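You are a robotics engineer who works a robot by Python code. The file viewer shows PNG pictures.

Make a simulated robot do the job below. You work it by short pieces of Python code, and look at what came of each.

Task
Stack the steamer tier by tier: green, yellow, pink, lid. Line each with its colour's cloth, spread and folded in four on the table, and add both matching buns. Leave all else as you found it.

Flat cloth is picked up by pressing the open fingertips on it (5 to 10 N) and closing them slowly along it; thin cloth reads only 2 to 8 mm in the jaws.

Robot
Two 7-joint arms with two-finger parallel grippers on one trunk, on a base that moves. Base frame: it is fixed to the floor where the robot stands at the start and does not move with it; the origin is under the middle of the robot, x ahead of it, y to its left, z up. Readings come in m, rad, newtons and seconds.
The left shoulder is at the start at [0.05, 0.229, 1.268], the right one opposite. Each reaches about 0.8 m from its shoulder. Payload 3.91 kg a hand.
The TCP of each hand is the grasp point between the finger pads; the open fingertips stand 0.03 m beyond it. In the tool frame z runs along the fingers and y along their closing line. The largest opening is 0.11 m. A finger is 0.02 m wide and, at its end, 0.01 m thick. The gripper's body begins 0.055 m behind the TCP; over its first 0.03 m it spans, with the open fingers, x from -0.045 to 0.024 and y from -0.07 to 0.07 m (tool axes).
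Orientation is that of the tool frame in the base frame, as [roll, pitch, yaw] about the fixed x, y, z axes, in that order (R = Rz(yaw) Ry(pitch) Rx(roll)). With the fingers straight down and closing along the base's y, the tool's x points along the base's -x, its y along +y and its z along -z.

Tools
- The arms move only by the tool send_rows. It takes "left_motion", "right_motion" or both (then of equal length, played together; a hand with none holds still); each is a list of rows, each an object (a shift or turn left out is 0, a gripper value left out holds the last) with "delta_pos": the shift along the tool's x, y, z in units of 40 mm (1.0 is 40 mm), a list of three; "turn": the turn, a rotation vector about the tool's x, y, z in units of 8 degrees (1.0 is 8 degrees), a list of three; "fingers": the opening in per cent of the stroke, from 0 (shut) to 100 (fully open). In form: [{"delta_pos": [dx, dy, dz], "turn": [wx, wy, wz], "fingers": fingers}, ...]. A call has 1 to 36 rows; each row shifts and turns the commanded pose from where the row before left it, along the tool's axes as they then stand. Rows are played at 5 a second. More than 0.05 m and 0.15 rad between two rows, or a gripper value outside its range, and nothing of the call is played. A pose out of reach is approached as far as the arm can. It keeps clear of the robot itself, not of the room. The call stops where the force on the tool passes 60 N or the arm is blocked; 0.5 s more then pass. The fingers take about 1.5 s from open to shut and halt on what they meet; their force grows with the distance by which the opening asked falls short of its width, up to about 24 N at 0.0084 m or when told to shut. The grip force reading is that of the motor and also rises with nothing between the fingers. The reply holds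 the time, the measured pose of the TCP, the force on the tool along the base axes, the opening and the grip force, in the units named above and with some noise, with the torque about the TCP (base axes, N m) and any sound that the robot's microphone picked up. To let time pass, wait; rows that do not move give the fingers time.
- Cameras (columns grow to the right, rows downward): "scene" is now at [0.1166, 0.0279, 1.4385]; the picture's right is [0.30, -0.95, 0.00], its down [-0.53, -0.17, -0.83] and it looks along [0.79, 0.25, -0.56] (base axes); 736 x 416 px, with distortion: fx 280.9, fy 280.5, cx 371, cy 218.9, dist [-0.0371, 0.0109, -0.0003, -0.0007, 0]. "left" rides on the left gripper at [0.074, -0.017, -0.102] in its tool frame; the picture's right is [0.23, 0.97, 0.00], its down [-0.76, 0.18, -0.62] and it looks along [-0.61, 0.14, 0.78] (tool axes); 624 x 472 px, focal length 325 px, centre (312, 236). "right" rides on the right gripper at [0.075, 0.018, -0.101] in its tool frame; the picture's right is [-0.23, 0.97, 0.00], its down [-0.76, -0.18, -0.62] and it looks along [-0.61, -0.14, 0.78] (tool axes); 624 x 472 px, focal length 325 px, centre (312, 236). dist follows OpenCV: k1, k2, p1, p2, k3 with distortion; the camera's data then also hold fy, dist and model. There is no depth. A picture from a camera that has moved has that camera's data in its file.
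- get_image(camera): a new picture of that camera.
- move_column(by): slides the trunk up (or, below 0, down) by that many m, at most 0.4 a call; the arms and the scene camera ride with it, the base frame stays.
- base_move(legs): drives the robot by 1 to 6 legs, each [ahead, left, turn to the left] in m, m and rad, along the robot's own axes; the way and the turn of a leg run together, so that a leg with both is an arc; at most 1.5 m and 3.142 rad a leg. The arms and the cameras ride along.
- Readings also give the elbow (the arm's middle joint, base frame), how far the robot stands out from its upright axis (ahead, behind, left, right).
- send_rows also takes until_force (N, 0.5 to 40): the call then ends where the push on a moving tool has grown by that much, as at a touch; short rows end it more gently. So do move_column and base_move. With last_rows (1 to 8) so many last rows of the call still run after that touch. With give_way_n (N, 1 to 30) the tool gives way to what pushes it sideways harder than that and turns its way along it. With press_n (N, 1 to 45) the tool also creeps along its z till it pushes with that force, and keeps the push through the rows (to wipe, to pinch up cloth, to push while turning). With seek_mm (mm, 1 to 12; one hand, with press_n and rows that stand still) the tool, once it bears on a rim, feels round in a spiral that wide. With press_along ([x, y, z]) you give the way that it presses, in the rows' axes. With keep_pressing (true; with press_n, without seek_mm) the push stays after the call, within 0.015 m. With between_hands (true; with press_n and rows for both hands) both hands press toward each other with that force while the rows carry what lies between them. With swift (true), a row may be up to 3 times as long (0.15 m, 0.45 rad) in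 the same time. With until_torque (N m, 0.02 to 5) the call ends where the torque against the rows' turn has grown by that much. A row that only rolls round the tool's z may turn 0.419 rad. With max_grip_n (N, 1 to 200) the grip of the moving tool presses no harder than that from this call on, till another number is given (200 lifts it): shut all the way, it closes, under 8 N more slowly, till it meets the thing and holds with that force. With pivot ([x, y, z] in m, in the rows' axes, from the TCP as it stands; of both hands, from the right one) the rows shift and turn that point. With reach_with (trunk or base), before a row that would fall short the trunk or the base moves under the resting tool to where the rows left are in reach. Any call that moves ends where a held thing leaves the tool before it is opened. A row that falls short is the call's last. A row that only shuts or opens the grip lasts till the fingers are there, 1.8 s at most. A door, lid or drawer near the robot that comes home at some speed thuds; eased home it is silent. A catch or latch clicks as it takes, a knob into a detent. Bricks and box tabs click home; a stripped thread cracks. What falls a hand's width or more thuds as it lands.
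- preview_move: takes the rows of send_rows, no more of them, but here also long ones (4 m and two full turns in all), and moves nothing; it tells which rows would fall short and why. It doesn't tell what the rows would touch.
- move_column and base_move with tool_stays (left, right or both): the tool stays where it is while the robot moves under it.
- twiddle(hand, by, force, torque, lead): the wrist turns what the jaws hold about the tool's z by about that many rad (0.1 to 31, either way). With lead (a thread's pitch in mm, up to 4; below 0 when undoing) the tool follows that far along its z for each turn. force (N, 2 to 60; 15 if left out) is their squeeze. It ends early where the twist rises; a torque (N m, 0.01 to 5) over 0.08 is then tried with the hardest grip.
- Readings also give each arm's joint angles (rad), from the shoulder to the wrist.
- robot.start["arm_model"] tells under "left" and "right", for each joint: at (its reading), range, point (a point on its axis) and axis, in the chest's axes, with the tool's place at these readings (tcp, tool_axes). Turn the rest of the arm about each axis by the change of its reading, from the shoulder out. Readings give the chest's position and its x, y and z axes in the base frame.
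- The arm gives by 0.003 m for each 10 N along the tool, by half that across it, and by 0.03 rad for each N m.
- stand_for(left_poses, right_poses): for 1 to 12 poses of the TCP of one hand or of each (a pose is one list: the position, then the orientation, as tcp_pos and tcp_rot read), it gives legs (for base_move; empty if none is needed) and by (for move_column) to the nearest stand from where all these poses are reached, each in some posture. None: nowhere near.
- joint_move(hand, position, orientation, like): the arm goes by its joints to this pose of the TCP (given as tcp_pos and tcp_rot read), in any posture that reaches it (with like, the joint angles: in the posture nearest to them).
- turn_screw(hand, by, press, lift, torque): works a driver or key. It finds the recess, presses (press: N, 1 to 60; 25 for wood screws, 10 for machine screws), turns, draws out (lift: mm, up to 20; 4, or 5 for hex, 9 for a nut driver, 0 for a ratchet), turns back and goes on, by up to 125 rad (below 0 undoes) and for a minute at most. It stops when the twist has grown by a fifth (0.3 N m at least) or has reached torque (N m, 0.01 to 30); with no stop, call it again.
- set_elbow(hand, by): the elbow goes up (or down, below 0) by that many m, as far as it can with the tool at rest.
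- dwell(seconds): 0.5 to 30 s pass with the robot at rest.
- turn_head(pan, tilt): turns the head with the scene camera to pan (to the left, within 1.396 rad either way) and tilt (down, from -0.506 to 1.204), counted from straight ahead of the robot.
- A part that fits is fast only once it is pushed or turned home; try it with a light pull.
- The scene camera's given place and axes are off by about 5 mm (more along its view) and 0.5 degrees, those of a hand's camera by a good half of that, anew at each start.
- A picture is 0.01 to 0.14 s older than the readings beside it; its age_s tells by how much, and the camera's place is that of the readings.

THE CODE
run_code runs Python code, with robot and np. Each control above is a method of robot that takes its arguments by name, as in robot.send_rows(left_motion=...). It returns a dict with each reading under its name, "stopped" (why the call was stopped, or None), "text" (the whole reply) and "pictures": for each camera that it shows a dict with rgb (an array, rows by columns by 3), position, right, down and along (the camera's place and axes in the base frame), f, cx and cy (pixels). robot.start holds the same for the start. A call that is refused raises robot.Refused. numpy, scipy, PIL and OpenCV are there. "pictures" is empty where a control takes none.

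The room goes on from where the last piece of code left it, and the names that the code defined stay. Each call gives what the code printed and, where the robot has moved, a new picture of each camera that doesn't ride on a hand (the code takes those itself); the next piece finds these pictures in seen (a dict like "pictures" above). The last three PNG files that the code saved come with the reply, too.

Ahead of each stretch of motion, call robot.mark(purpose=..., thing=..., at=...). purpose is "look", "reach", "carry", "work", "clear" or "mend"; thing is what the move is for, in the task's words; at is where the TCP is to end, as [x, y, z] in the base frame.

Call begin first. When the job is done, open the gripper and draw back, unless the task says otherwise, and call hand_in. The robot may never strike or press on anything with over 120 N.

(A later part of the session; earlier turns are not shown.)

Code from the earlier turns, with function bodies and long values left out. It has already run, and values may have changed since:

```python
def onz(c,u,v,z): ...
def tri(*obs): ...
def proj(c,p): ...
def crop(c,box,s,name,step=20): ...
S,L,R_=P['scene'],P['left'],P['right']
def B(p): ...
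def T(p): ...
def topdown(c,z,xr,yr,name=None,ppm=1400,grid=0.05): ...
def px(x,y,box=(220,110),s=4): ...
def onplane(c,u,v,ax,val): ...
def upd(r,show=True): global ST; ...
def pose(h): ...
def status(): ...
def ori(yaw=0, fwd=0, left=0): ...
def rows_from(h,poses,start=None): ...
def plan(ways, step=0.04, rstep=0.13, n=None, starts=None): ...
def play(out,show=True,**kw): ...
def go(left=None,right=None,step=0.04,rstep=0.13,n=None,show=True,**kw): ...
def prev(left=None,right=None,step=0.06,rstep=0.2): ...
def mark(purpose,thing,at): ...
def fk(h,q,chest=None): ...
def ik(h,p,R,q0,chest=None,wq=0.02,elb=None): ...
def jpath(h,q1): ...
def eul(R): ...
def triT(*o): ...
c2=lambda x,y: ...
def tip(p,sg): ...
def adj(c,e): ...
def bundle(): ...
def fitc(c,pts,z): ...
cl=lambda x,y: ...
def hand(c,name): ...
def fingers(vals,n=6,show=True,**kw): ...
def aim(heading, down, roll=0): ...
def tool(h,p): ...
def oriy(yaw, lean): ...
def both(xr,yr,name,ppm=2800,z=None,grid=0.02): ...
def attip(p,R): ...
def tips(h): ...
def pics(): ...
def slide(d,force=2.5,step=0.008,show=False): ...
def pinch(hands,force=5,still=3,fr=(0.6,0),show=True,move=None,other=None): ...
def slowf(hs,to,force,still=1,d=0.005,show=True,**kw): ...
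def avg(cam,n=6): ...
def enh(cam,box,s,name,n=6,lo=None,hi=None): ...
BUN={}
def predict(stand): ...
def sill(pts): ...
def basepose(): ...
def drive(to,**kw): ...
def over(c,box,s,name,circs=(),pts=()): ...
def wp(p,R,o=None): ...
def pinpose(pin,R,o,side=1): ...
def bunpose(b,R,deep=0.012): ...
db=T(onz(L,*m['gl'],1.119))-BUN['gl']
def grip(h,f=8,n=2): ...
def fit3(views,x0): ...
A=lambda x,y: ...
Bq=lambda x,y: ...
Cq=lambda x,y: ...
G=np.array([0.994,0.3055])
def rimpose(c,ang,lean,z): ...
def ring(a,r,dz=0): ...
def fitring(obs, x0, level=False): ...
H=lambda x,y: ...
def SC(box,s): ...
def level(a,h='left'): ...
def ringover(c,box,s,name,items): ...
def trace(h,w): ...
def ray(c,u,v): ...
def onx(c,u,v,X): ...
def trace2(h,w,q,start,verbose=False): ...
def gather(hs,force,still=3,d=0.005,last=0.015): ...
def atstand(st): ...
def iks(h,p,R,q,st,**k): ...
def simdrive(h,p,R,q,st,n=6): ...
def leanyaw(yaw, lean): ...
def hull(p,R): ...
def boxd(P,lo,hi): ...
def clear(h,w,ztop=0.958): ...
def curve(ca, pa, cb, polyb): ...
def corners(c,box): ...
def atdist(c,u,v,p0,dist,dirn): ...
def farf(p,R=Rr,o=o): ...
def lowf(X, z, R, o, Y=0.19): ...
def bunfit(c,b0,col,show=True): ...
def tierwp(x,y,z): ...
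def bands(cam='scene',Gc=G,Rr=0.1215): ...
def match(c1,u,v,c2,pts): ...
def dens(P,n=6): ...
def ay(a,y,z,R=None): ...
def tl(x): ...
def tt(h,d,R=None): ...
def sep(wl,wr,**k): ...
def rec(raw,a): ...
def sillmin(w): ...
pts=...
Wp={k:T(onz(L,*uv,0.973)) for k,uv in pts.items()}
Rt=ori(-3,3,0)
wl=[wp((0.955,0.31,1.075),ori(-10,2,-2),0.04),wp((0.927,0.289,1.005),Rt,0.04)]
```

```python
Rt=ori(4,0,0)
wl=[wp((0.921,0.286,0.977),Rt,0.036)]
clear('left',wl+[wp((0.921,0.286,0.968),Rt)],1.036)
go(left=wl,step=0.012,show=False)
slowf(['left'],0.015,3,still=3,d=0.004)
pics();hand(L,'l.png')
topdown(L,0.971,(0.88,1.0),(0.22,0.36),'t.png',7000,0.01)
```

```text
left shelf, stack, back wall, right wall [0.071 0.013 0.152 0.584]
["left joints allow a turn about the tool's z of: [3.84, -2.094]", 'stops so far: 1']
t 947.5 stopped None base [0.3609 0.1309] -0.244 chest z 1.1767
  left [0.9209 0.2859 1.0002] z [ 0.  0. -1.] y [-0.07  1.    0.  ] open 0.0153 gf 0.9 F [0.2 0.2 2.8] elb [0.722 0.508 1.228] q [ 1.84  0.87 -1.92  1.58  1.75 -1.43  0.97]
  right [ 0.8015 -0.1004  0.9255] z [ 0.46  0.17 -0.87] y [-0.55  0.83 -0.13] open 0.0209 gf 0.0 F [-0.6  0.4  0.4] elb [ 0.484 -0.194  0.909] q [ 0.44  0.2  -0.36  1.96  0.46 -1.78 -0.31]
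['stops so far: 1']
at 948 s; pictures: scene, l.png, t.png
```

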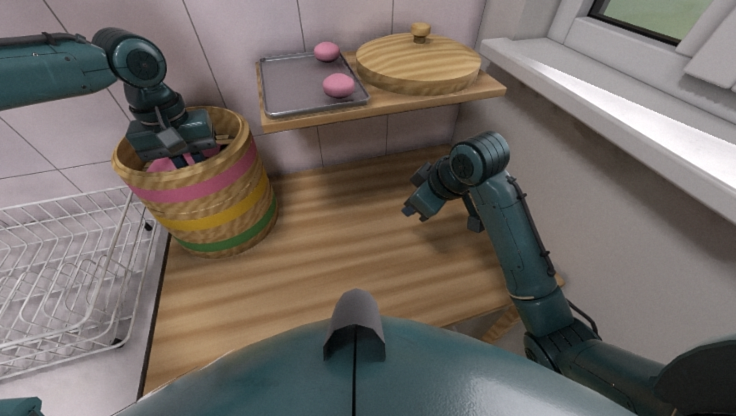

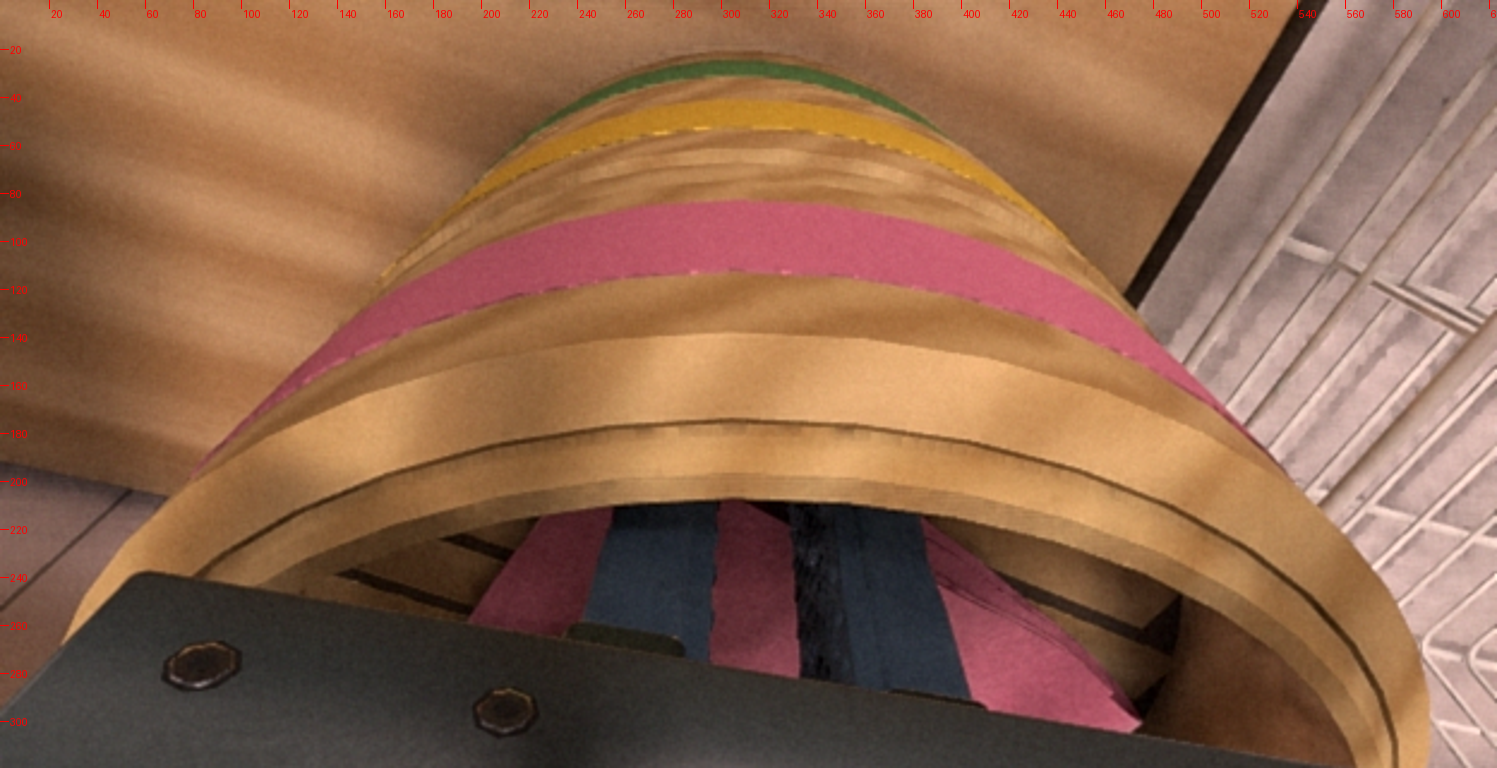

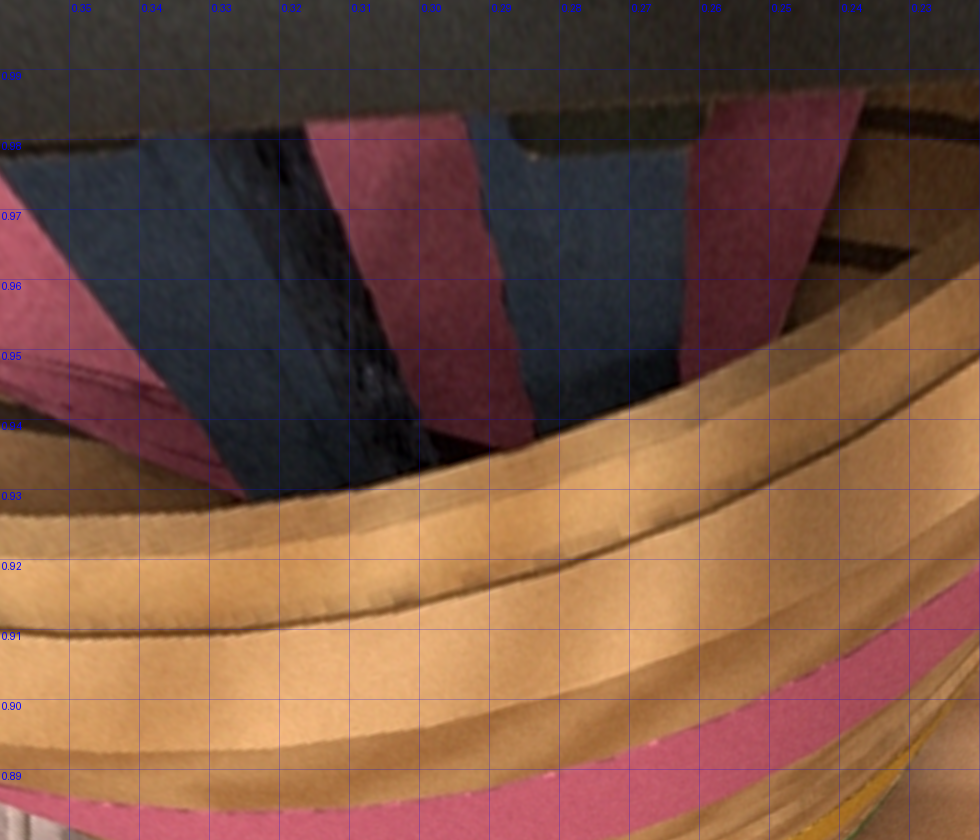

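```python
wl=[wp((0.922,0.286,1.0),Rt,0.017),wp((0.935,0.288,1.06),ori(-4,2,0),0.03),wp((0.965,0.29,1.125),oriy(-20,6),0.064)]
clear('left',wl,1.036)
mark('reach','pink bun',(0.91,0.03,1.14))
go(left=wl,step=0.025)
pics();hand(L,'l.png')
topdown(L,0.972,(0.88,1.11),(0.19,0.42),'t.png',4500,0.02)
print(BUN,db)
crop(S,(250,30,380,130),9,'s.png',10)
```

```text
left shelf, stack, back wall, right wall [0.07  0.013 0.113 0.584]
["left joints allow a turn about the tool's z of: [3.316, -2.618]", 'stops so far: 1']
t 949.5 stopped None base [0.3609 0.1309] -0.244 chest z 1.1766
  left [0.9611 0.2912 1.1542] z [ 0.1  -0.04 -0.99] y [0.35 0.94 0.  ] open 0.0643 gf 0.0 F [ 0.1 -0.5  0. ] elb [0.719 0.488 1.276] q [ 2.03  0.79 -1.77  1.32  1.8  -1.68  0.41]
  right [ 0.8016 -0.1004  0.9255] z [ 0.46  0.17 -0.87] y [-0.55  0.83 -0.13] open 0.0209 gf 0.0 F [-0.8  0.3  0.3] elb [ 0.484 -0.194  0.909] q [ 0.44  0.2  -0.36  1.96  0.46 -1.78 -0.31]
{'yf': array([1.0747, 0.077 , 1.1198]), 'pf': array([1.0776, 0.0029, 1.1193]), 'gl': array([0.993 , 0.0832, 1.1204]), 'gr': array([1.0021, 0.0075, 1.1194]), 'yn': array([0.9179, 0.0899, 1.121 ]), 'pn': array([0.9193, 0.0144, 1.1196])} [ 0.0003  0.0042 -0.001 ]
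at 950 s; pictures: scene, l.png, t.png, s.png
```

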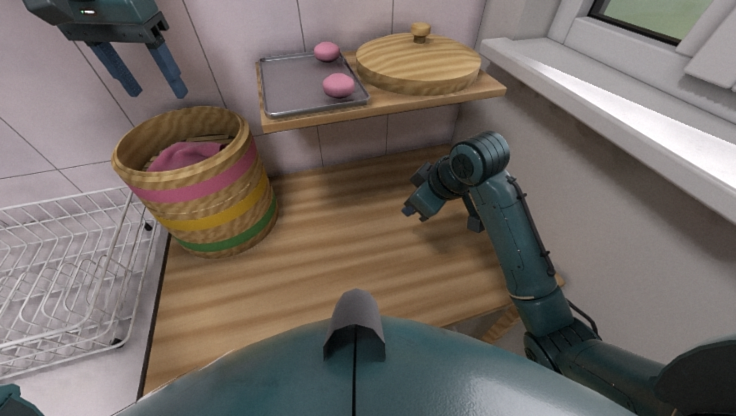

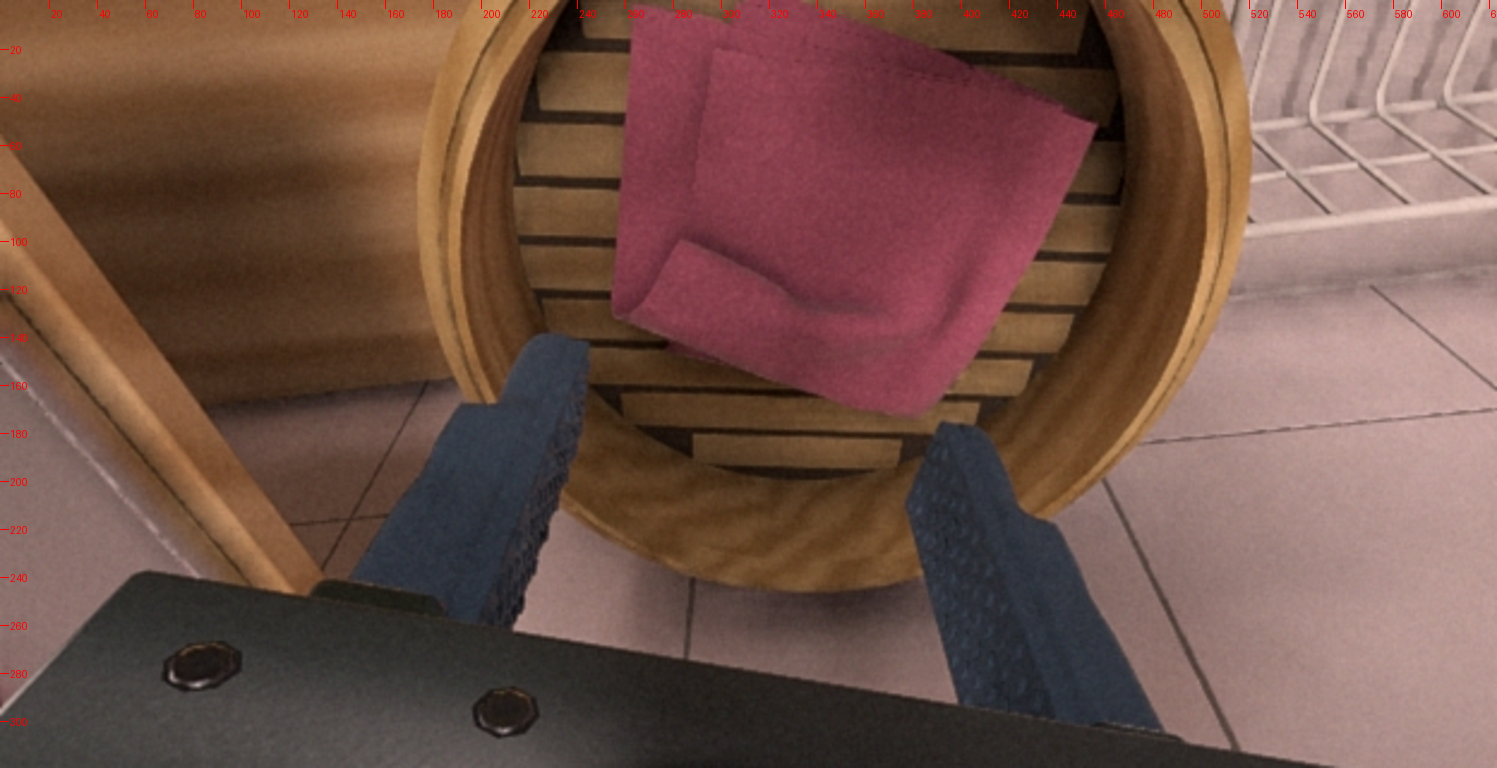

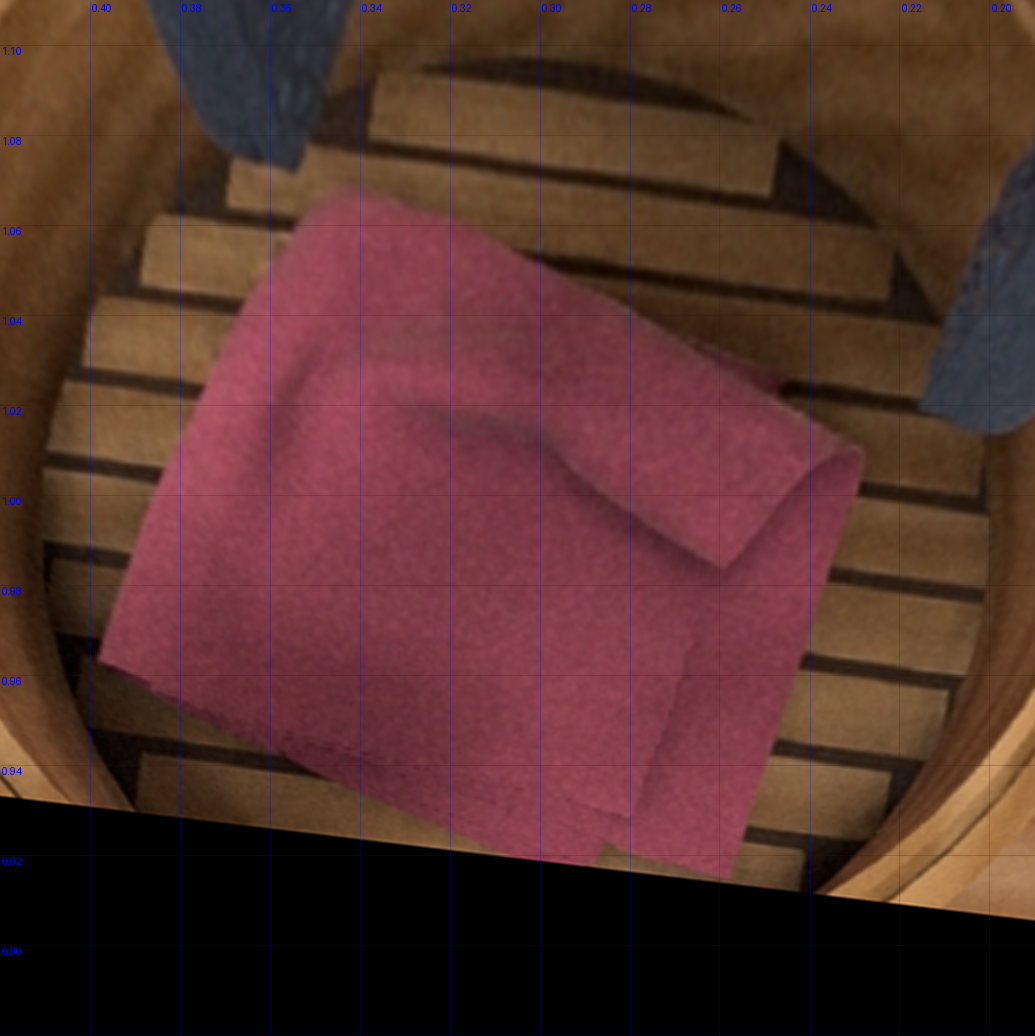

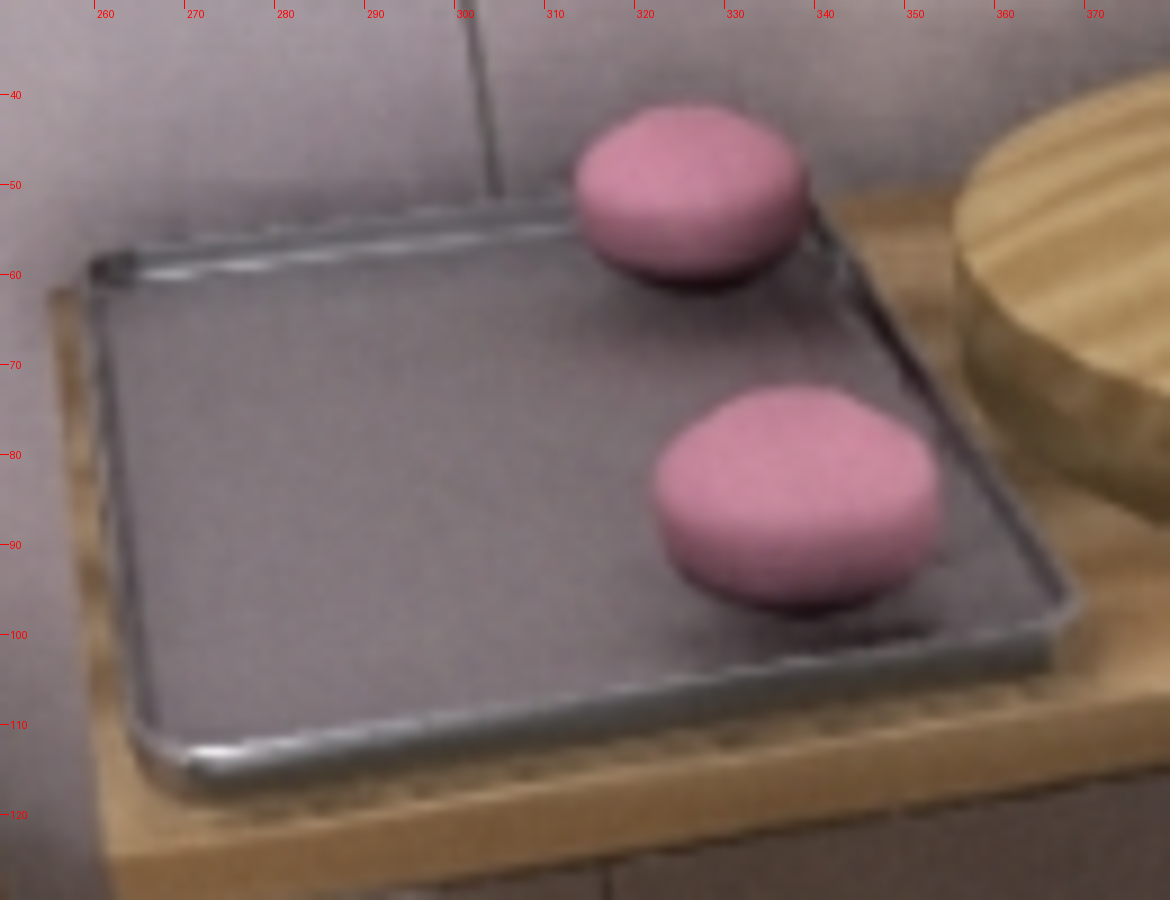

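```python
b=BUN['pn']+db;Rb=oriy(-35,22);g=bunpose(b,Rb,0.011)
print(T(onz(S,338,85.5,1.119)),T(onz(S,326.5,51,1.119)),T(onz(S,369,95,1.105)))
wl=[wp((0.93,0.18,1.185),oriy(-30,16),0.064),(g-0.062*Rb[:,2]+[0,0.0,0.0],Rb,0.064)]
print(g);trace('left',wl);clear('left',wl+[(g,Rb,0.064)],1.036);prev(left=wl+[(g,Rb,0.064)])
```

```text
[0.9191 0.0143 1.119 ] [1.0795 0.0018 1.119 ] [ 0.8998 -0.0331  1.105 ]
[0.9138 0.0227 1.1363]
left sill 0.474 err 0.0 0.0 end q [ 2.06  0.34 -1.66  1.39  1.77 -1.43  0.7 ] elbow [0.743 0.357 1.315] wrist [0.836 0.077 1.37 ]
left shelf, stack, back wall, right wall [0.027 0.129 0.116 0.333]
every row is in reach
at 950 s; pictures: scene
```

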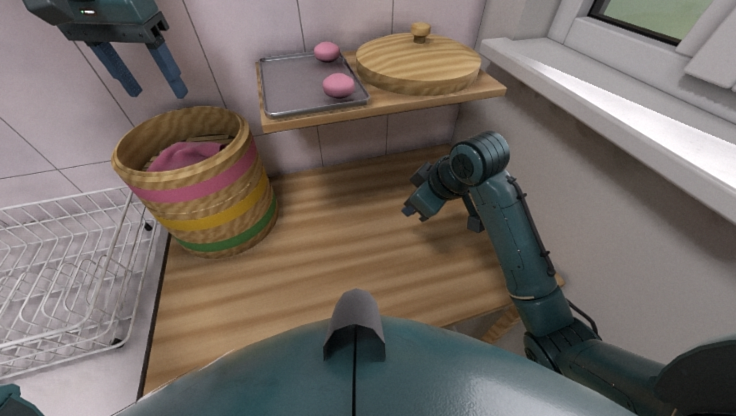

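```python
mark('reach','pink bun',g)
go(left=wl,step=0.04)
pics();hand(L,'l.png')
topdown(L,1.105,(0.85,1.0),(-0.07,0.10),'t.png',5000,0.02)
print(proj(L,B(b)))
```

```text
["left joints allow a turn about the tool's z of: [3.665, -2.618]", 'stops so far: 1']
t 951.9 stopped None base [0.3608 0.1309] -0.244 chest z 1.177
  left [0.8964 0.0352 1.1933] z [ 0.31 -0.21 -0.93] y [0.57 0.82 0.  ] open 0.0643 gf 0.2 F [ 0.4 -0.2  0.2] elb [0.743 0.355 1.315] q [ 2.06  0.34 -1.66  1.38  1.76 -1.43  0.7 ]
  right [ 0.8016 -0.1002  0.9257] z [ 0.46  0.17 -0.87] y [-0.55  0.83 -0.13] open 0.0209 gf 0.1 F [-0.7  0.2  0. ] elb [ 0.484 -0.194  0.91 ] q [ 0.44  0.2  -0.36  1.96  0.46 -1.78 -0.31]
[[313.8314 136.2298]]
at 952 s; pictures: scene, l.png, t.png
```

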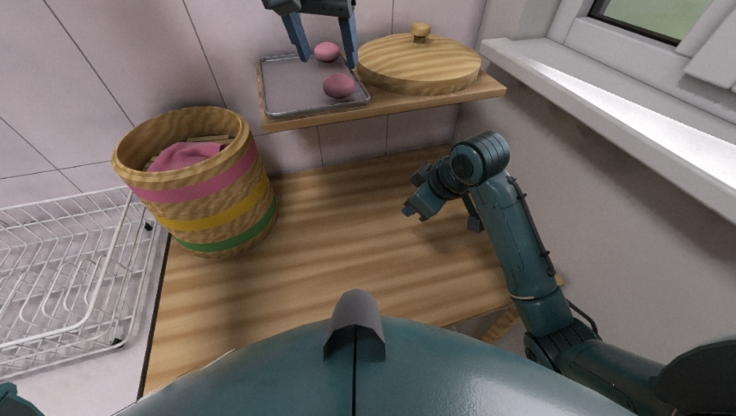

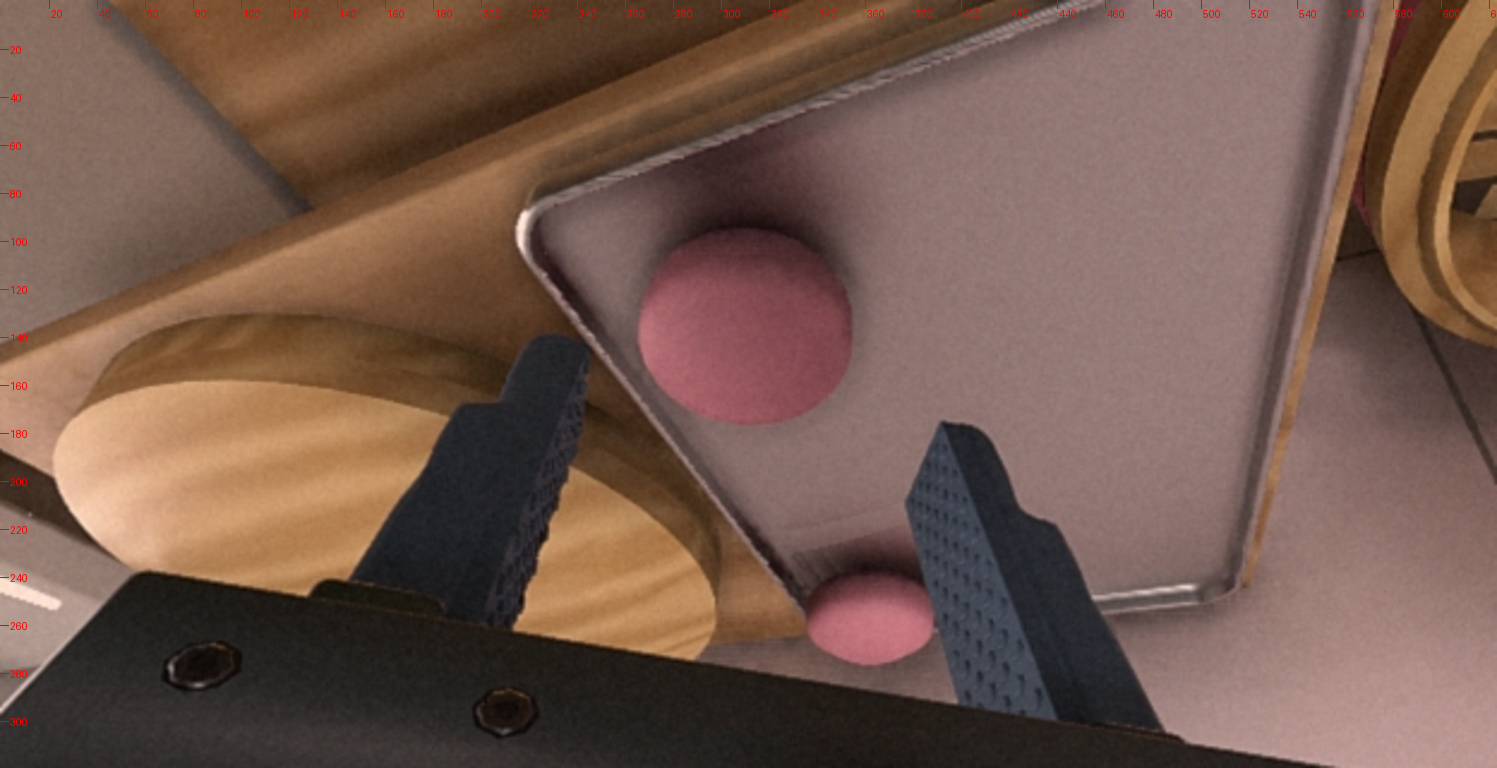

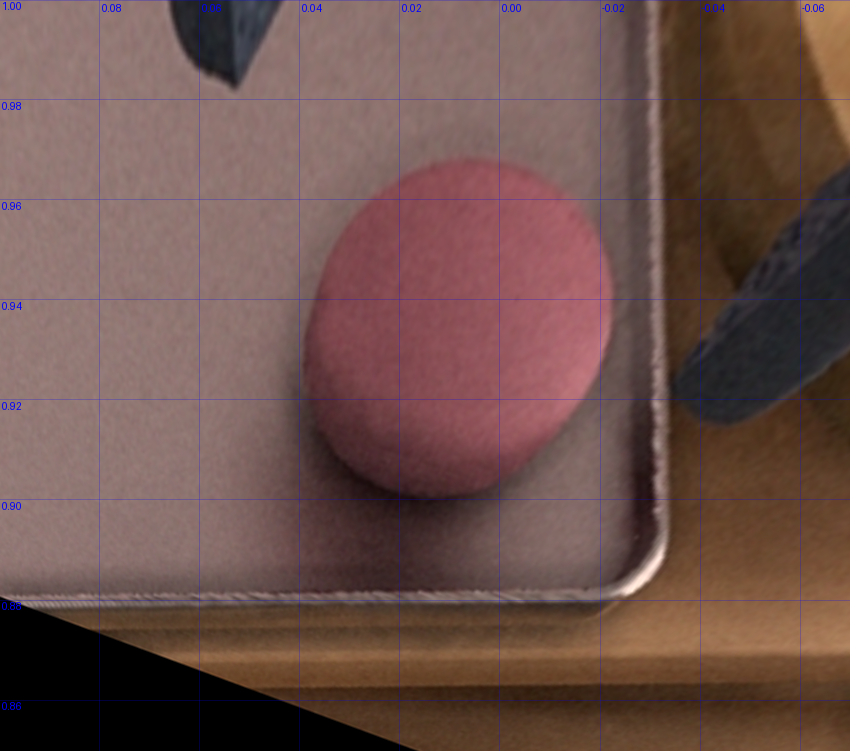

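```python
b=T(onz(L,310,136,1.119));print(b,T(onz(L,361.5,257.5,1.119)))
g=bunpose(b,Rb,0.012)
go(left=[(g,Rb,0.064)],step=0.022,show=False)
upd(robot.send_rows(left_motion=[{'fingers':0.040/0.11*100}]*2,max_grip_n=6))
pics();hand(L,'l.png')
Rp=oriy(-19,18)
tgt=np.array([1.02,0.305,0.994])
dp=0.012
wl=[(bunpose(b+[0,0.005,0.042],Rb,dp),Rb),(bunpose((0.955,0.19,1.17),oriy(-28,20),dp),oriy(-28,20)),(bunpose((1.008,0.292,1.11),Rp,dp),Rp),(bunpose(tgt+[0,0,0.024],Rp,dp),Rp)]
trace('left',wl);clear('left',wl+[(bunpose(tgt,Rp,dp),Rp)],1.036);prev(left=wl)
```

```text
[0.9185 0.0167 1.119 ] [1.0782 0.0051 1.119 ]
["left joints allow a turn about the tool's z of: [3.665, -2.269]", 'stops so far: 1']
t 955.0 stopped None base [0.3609 0.1309] -0.244 chest z 1.177
  left [0.9125 0.0205 1.1358] z [ 0.31 -0.21 -0.93] y [0.57 0.82 0.  ] open 0.048 gf 4.8 F [ 0.2 -0.1  0.1] elb [0.755 0.344 1.29 ] q [ 1.96  0.31 -1.72  1.38  1.69 -1.32  0.71]
  right [ 0.8016 -0.1003  0.9255] z [ 0.46  0.17 -0.87] y [-0.55  0.83 -0.13] open 0.0209 gf 0.0 F [-0.9  0.1  0.1] elb [ 0.484 -0.194  0.91 ] q [ 0.44  0.2  -0.36  1.96  0.46 -1.78 -0.31]
left sill 0.445 err 0.0 0.0 end q [ 1.82  0.88 -1.84  1.38  1.61 -1.24  0.41] elbow [0.721 0.509 1.224] wrist [0.959 0.326 1.216]
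left shelf, stack, back wall, right wall [0.034 0.028 0.073 0.331]
every row is in reach
at 955 s; pictures: scene, l.png
```

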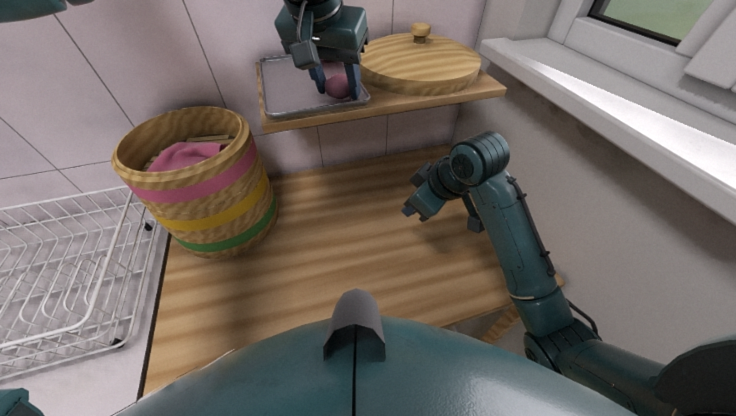

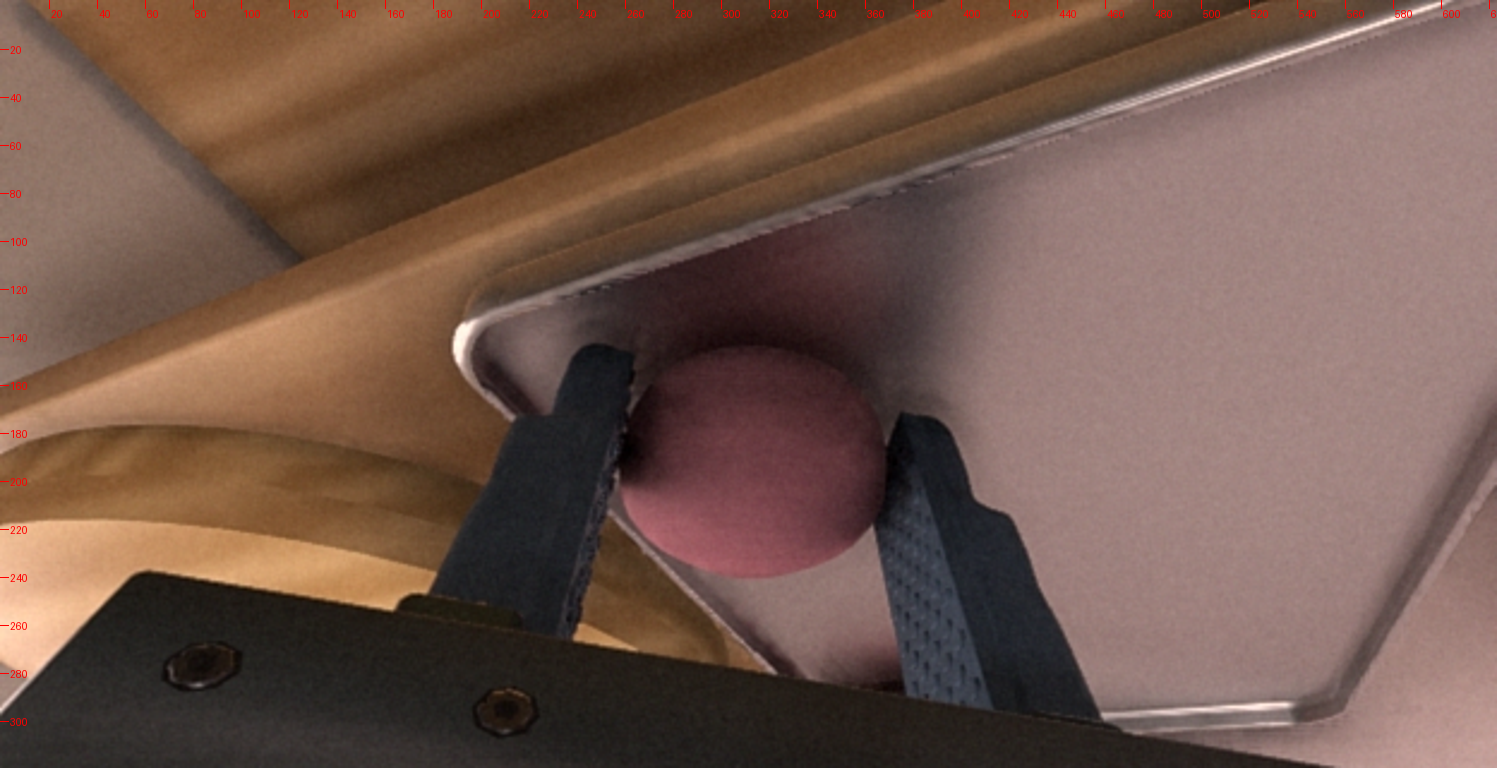

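```python
mark('carry','pink bun',bunpose(tgt,Rp,dp))
r=go(left=wl,step=0.03)
pics();hand(L,'l.png');crop(S,(100,60,290,230),6,'s.png',10)
```

```text
["left joints allow a turn about the tool's z of: [3.316, -2.618]", 'stops so far: 1']
t 958.8 stopped None base [0.3609 0.1309] -0.244 chest z 1.1769
  left [1.0153 0.3074 1.0331] z [ 0.29 -0.1  -0.95] y [ 0.32  0.95 -0.  ] open 0.043 gf 4.6 F [ 0.2 -0.3  0. ] elb [0.721 0.509 1.222] q [ 1.81  0.88 -1.83  1.38  1.61 -1.24  0.41]
  right [ 0.8016 -0.1003  0.9255] z [ 0.46  0.17 -0.87] y [-0.55  0.83 -0.13] open 0.0209 gf 0.0 F [-0.6  0.   0.2] elb [ 0.484 -0.194  0.909] q [ 0.44  0.2  -0.36  1.96  0.46 -1.78 -0.31]
at 959 s; pictures: scene, l.png, s.png
```

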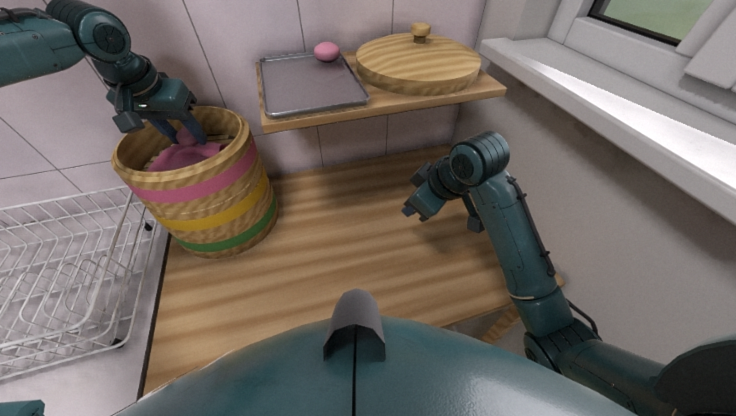

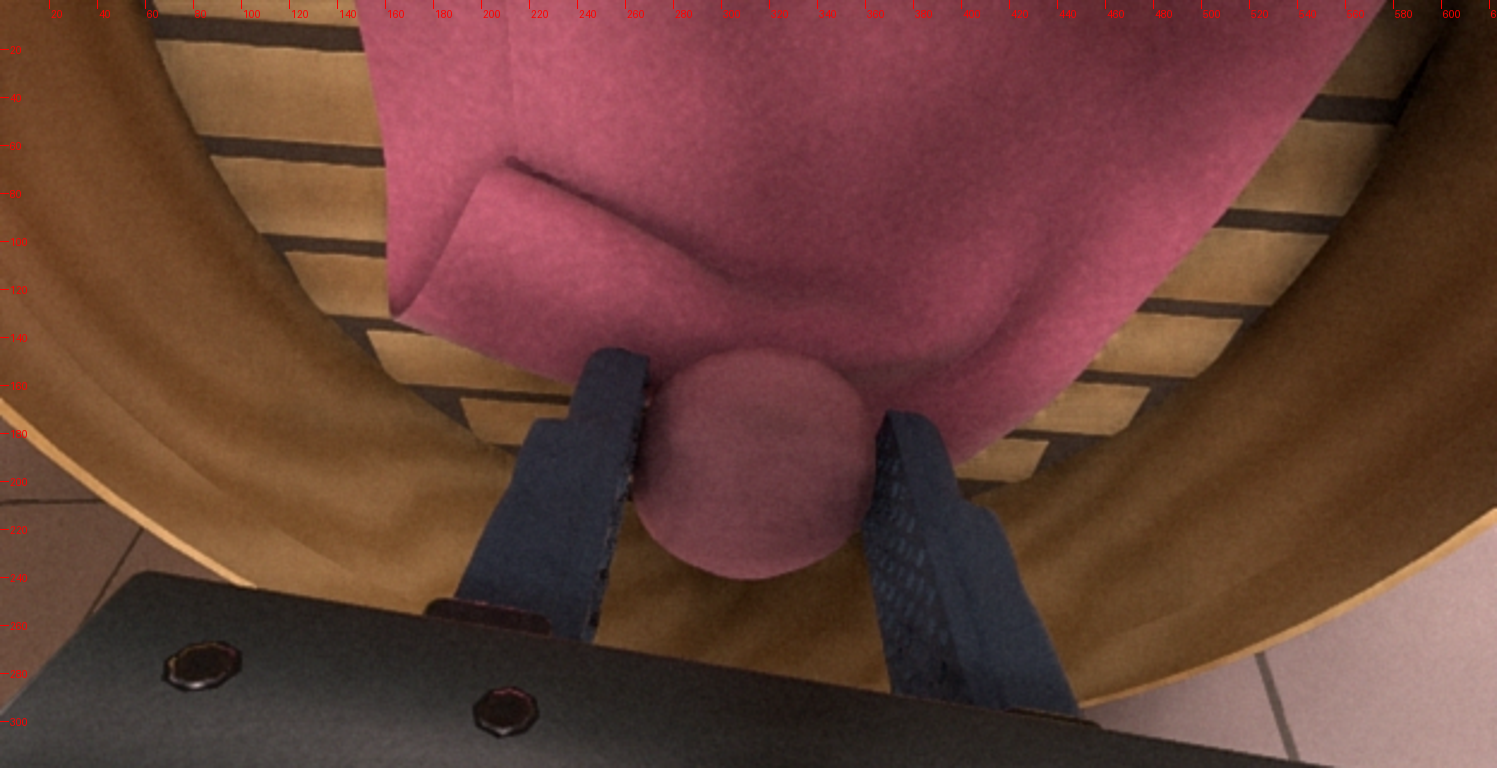

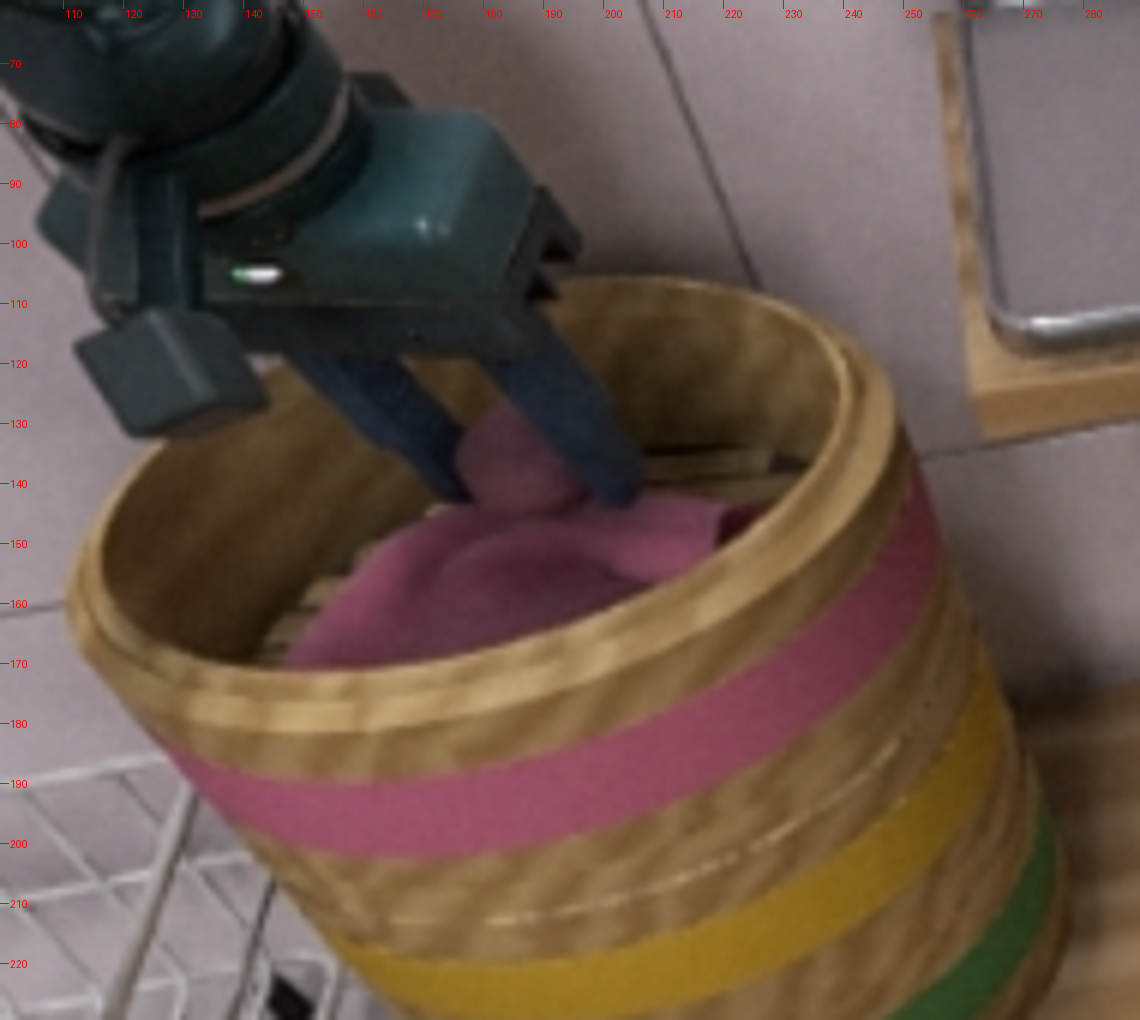

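```python
r=go(left=[(bunpose(tgt-[0,0,0.004],Rp,dp),Rp)],step=0.007,until_force=1.0)
b=np.array([1.076,0.0065,1.119]);Rb=oriy(-29,44);g=bunpose(b,Rb,0.012)
mark('clear','pink bun',pose('left')[0]+[0,0,0.1])
upd(robot.send_rows(left_motion=[{'fingers':0.064/0.11*100}]),False)
p,_=pose('left')
for yw,ln in[(-29,44),(-37,44),(-42,46),(-35,50)]:
    Rb=oriy(yw,ln);g=bunpose(b,Rb,0.012)
    wl=[(p-0.07*Rp[:,2],Rp,0.064),(np.array([0.985,0.26,1.17]),oriy(-25,28),0.064),(np.array([0.995,0.14,1.205]),oriy(yw+2,40),0.064),(g-0.055*Rb[:,2]+[0,0,0.005],Rb,0.064)]
    print(yw,ln);trace('left',wl+[(g,Rb)]);clear('left',wl+[(g,Rb)],1.036);prev(left=wl+[(g,Rb)])
    Hh=hull(g,Rb);print('lid',np.hypot(np.maximum(np.hypot(Hh[:,0]-1.003,Hh[:,1]+0.163)-0.12,0),np.maximum(Hh[:,2]-1.14,0)).min())
pics();hand(L,'l.png')
```

```text
["left joints allow a turn about the tool's z of: [3.316, -2.443]", 'stops so far: 1']
t 960.3 stopped None base [0.3609 0.1309] -0.244 chest z 1.1769
  left [1.0146 0.3064 1.0081] z [ 0.29 -0.1  -0.95] y [ 0.32  0.95 -0.  ] open 0.043 gf 4.2 F [ 0.3 -0.1  0.2] elb [0.723 0.509 1.216] q [ 1.78  0.88 -1.86  1.39  1.6  -1.18  0.42]
  right [ 0.8016 -0.1003  0.9255] z [ 0.46  0.17 -0.87] y [-0.55  0.83 -0.13] open 0.0209 gf 0.0 F [-0.6  0.2  0.2] elb [ 0.484 -0.194  0.909] q [ 0.44  0.2  -0.36  1.96  0.46 -1.78 -0.31]
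-29 44
left sill 0.43 err 0.0 0.0 end q [ 1.82  0.22 -1.74  0.97  1.43 -0.95  0.59] elbow [0.766 0.314 1.249] wrist [0.95  0.077 1.269]
left shelf, stack, back wall, right wall [0.019 0.032 0.038 0.331]
every row is in reach
lid 0.02711639279237994
-37 44
left sill 0.446 err 0.0 0.0 end q [ 1.8   0.25 -1.69  0.95  1.53 -0.91  0.37] elbow [0.768 0.323 1.243] wrist [0.961 0.093 1.269]
left shelf, stack, back wall, right wall [0.019 0.032 0.027 0.34 ]
every row is in reach
lid 0.039186113541249366
-42 46
left sill 0.457 err 0.0 0.0 end q [ 1.77  0.29 -1.67  0.97  1.57 -0.86  0.26] elbow [0.77  0.334 1.236] wrist [0.965 0.107 1.264]
left shelf, stack, back wall, right wall [0.018 0.032 0.023 0.348]
every row is in reach
lid 0.04737233461740322
-35 50
left sill 0.445 err 0.0 0.0 end q [ 1.79  0.31 -1.72  1.09  1.38 -0.81  0.56] elbow [0.769 0.341 1.241] wrist [0.945 0.098 1.253]
left shelf, stack, back wall, right wall [0.008 0.032 0.036 0.342]
every row is in reach
lid 0.03600596995153164
at 961 s; pictures: scene, l.png
```

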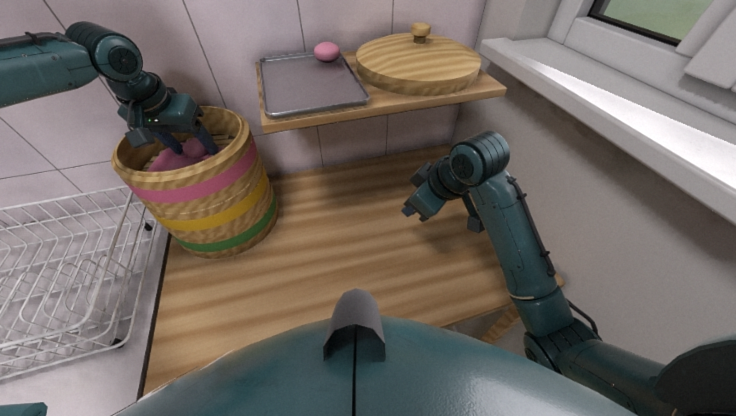

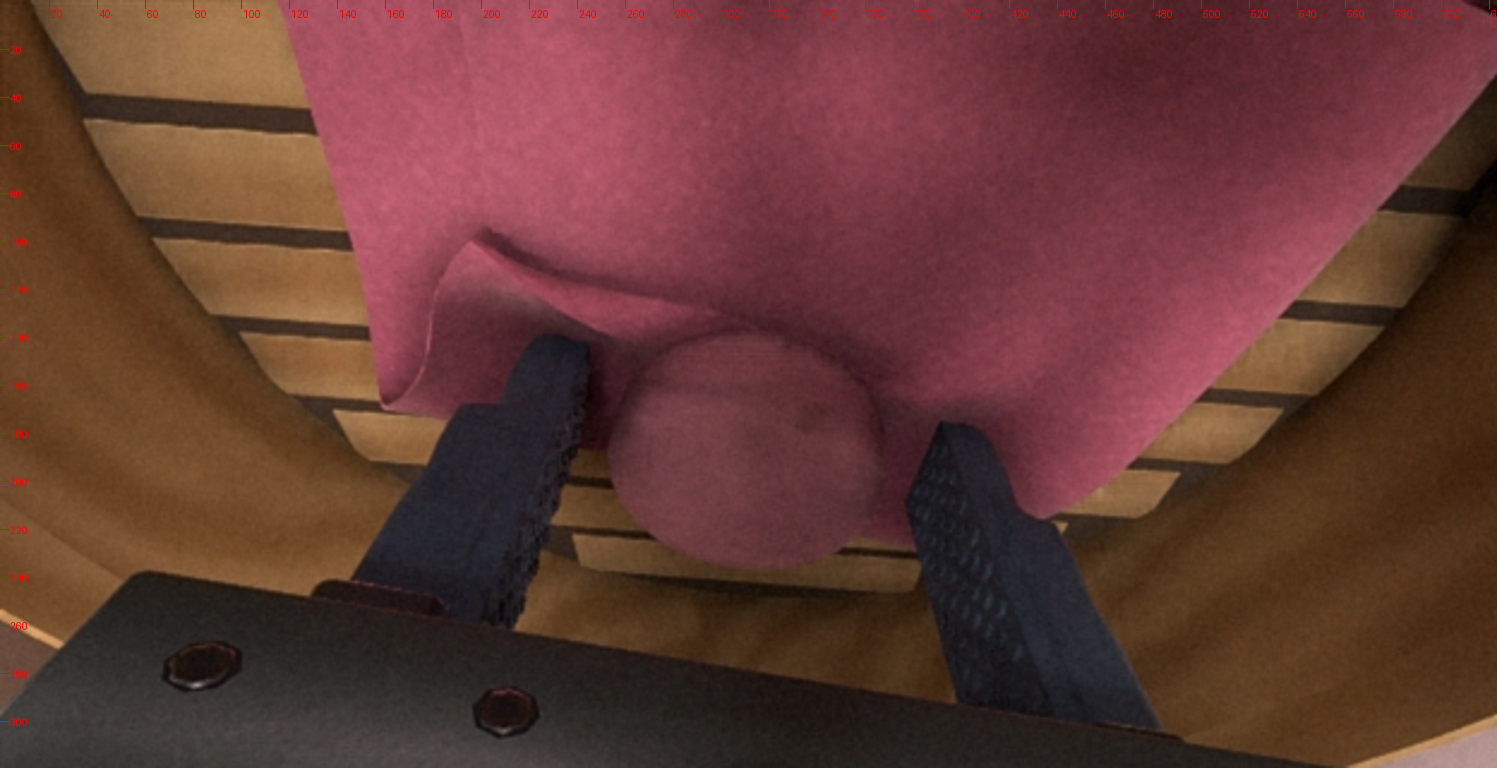

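```python
Rb=oriy(-37,40);g=bunpose(b,Rb,0.012)
wl=[(p-0.07*Rp[:,2],Rp,0.064),(np.array([0.985,0.26,1.17]),oriy(-25,26),0.064),(np.array([0.995,0.14,1.205]),oriy(-34,37),0.064),(g-0.055*Rb[:,2]+[0,0,0.005],Rb,0.064)]
trace('left',wl+[(g,Rb)]);clear('left',wl+[(g,Rb)],1.036)
mark('reach','pink bun',g)
go(left=wl,step=0.04)
pics();hand(L,'l.png')
topdown(L,1.105,(1.0,1.15),(-0.07,0.10),'t.png',5000,0.02)
print(proj(L,B(b)))
crop(S,(100,80,290,230),6,'s.png',10)
```

```text
left sill 0.443 err 0.0 0.0 end q [ 1.8   0.2  -1.68  0.85  1.6  -0.99  0.29] elbow [0.767 0.307 1.245] wrist [0.969 0.087 1.278]
left shelf, stack, back wall, right wall [0.02  0.032 0.023 0.337]
["left joints allow a turn about the tool's z of: [3.316, -2.618]", 'stops so far: 1']
t 964.1 stopped None base [0.3608 0.1309] -0.244 chest z 1.1763
  left [1.0377 0.0336 1.1787] z [ 0.51 -0.38 -0.77] y [0.6  0.8  0.01] open 0.064 gf 0.2 F [ 0.4 -0.1  0.4] elb [0.76  0.341 1.274] q [ 1.91  0.3  -1.68  1.03  1.61 -1.07  0.37]
  right [ 0.8015 -0.1     0.9257] z [ 0.46  0.17 -0.87] y [-0.55  0.83 -0.13] open 0.0209 gf 0.1 F [-0.3  0.1  0.2] elb [ 0.484 -0.194  0.909] q [ 0.44  0.2  -0.36  1.96  0.46 -1.78 -0.31]
[[317.2048 138.6791]]
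at 964 s; pictures: scene, l.png, t.png, s.png
```

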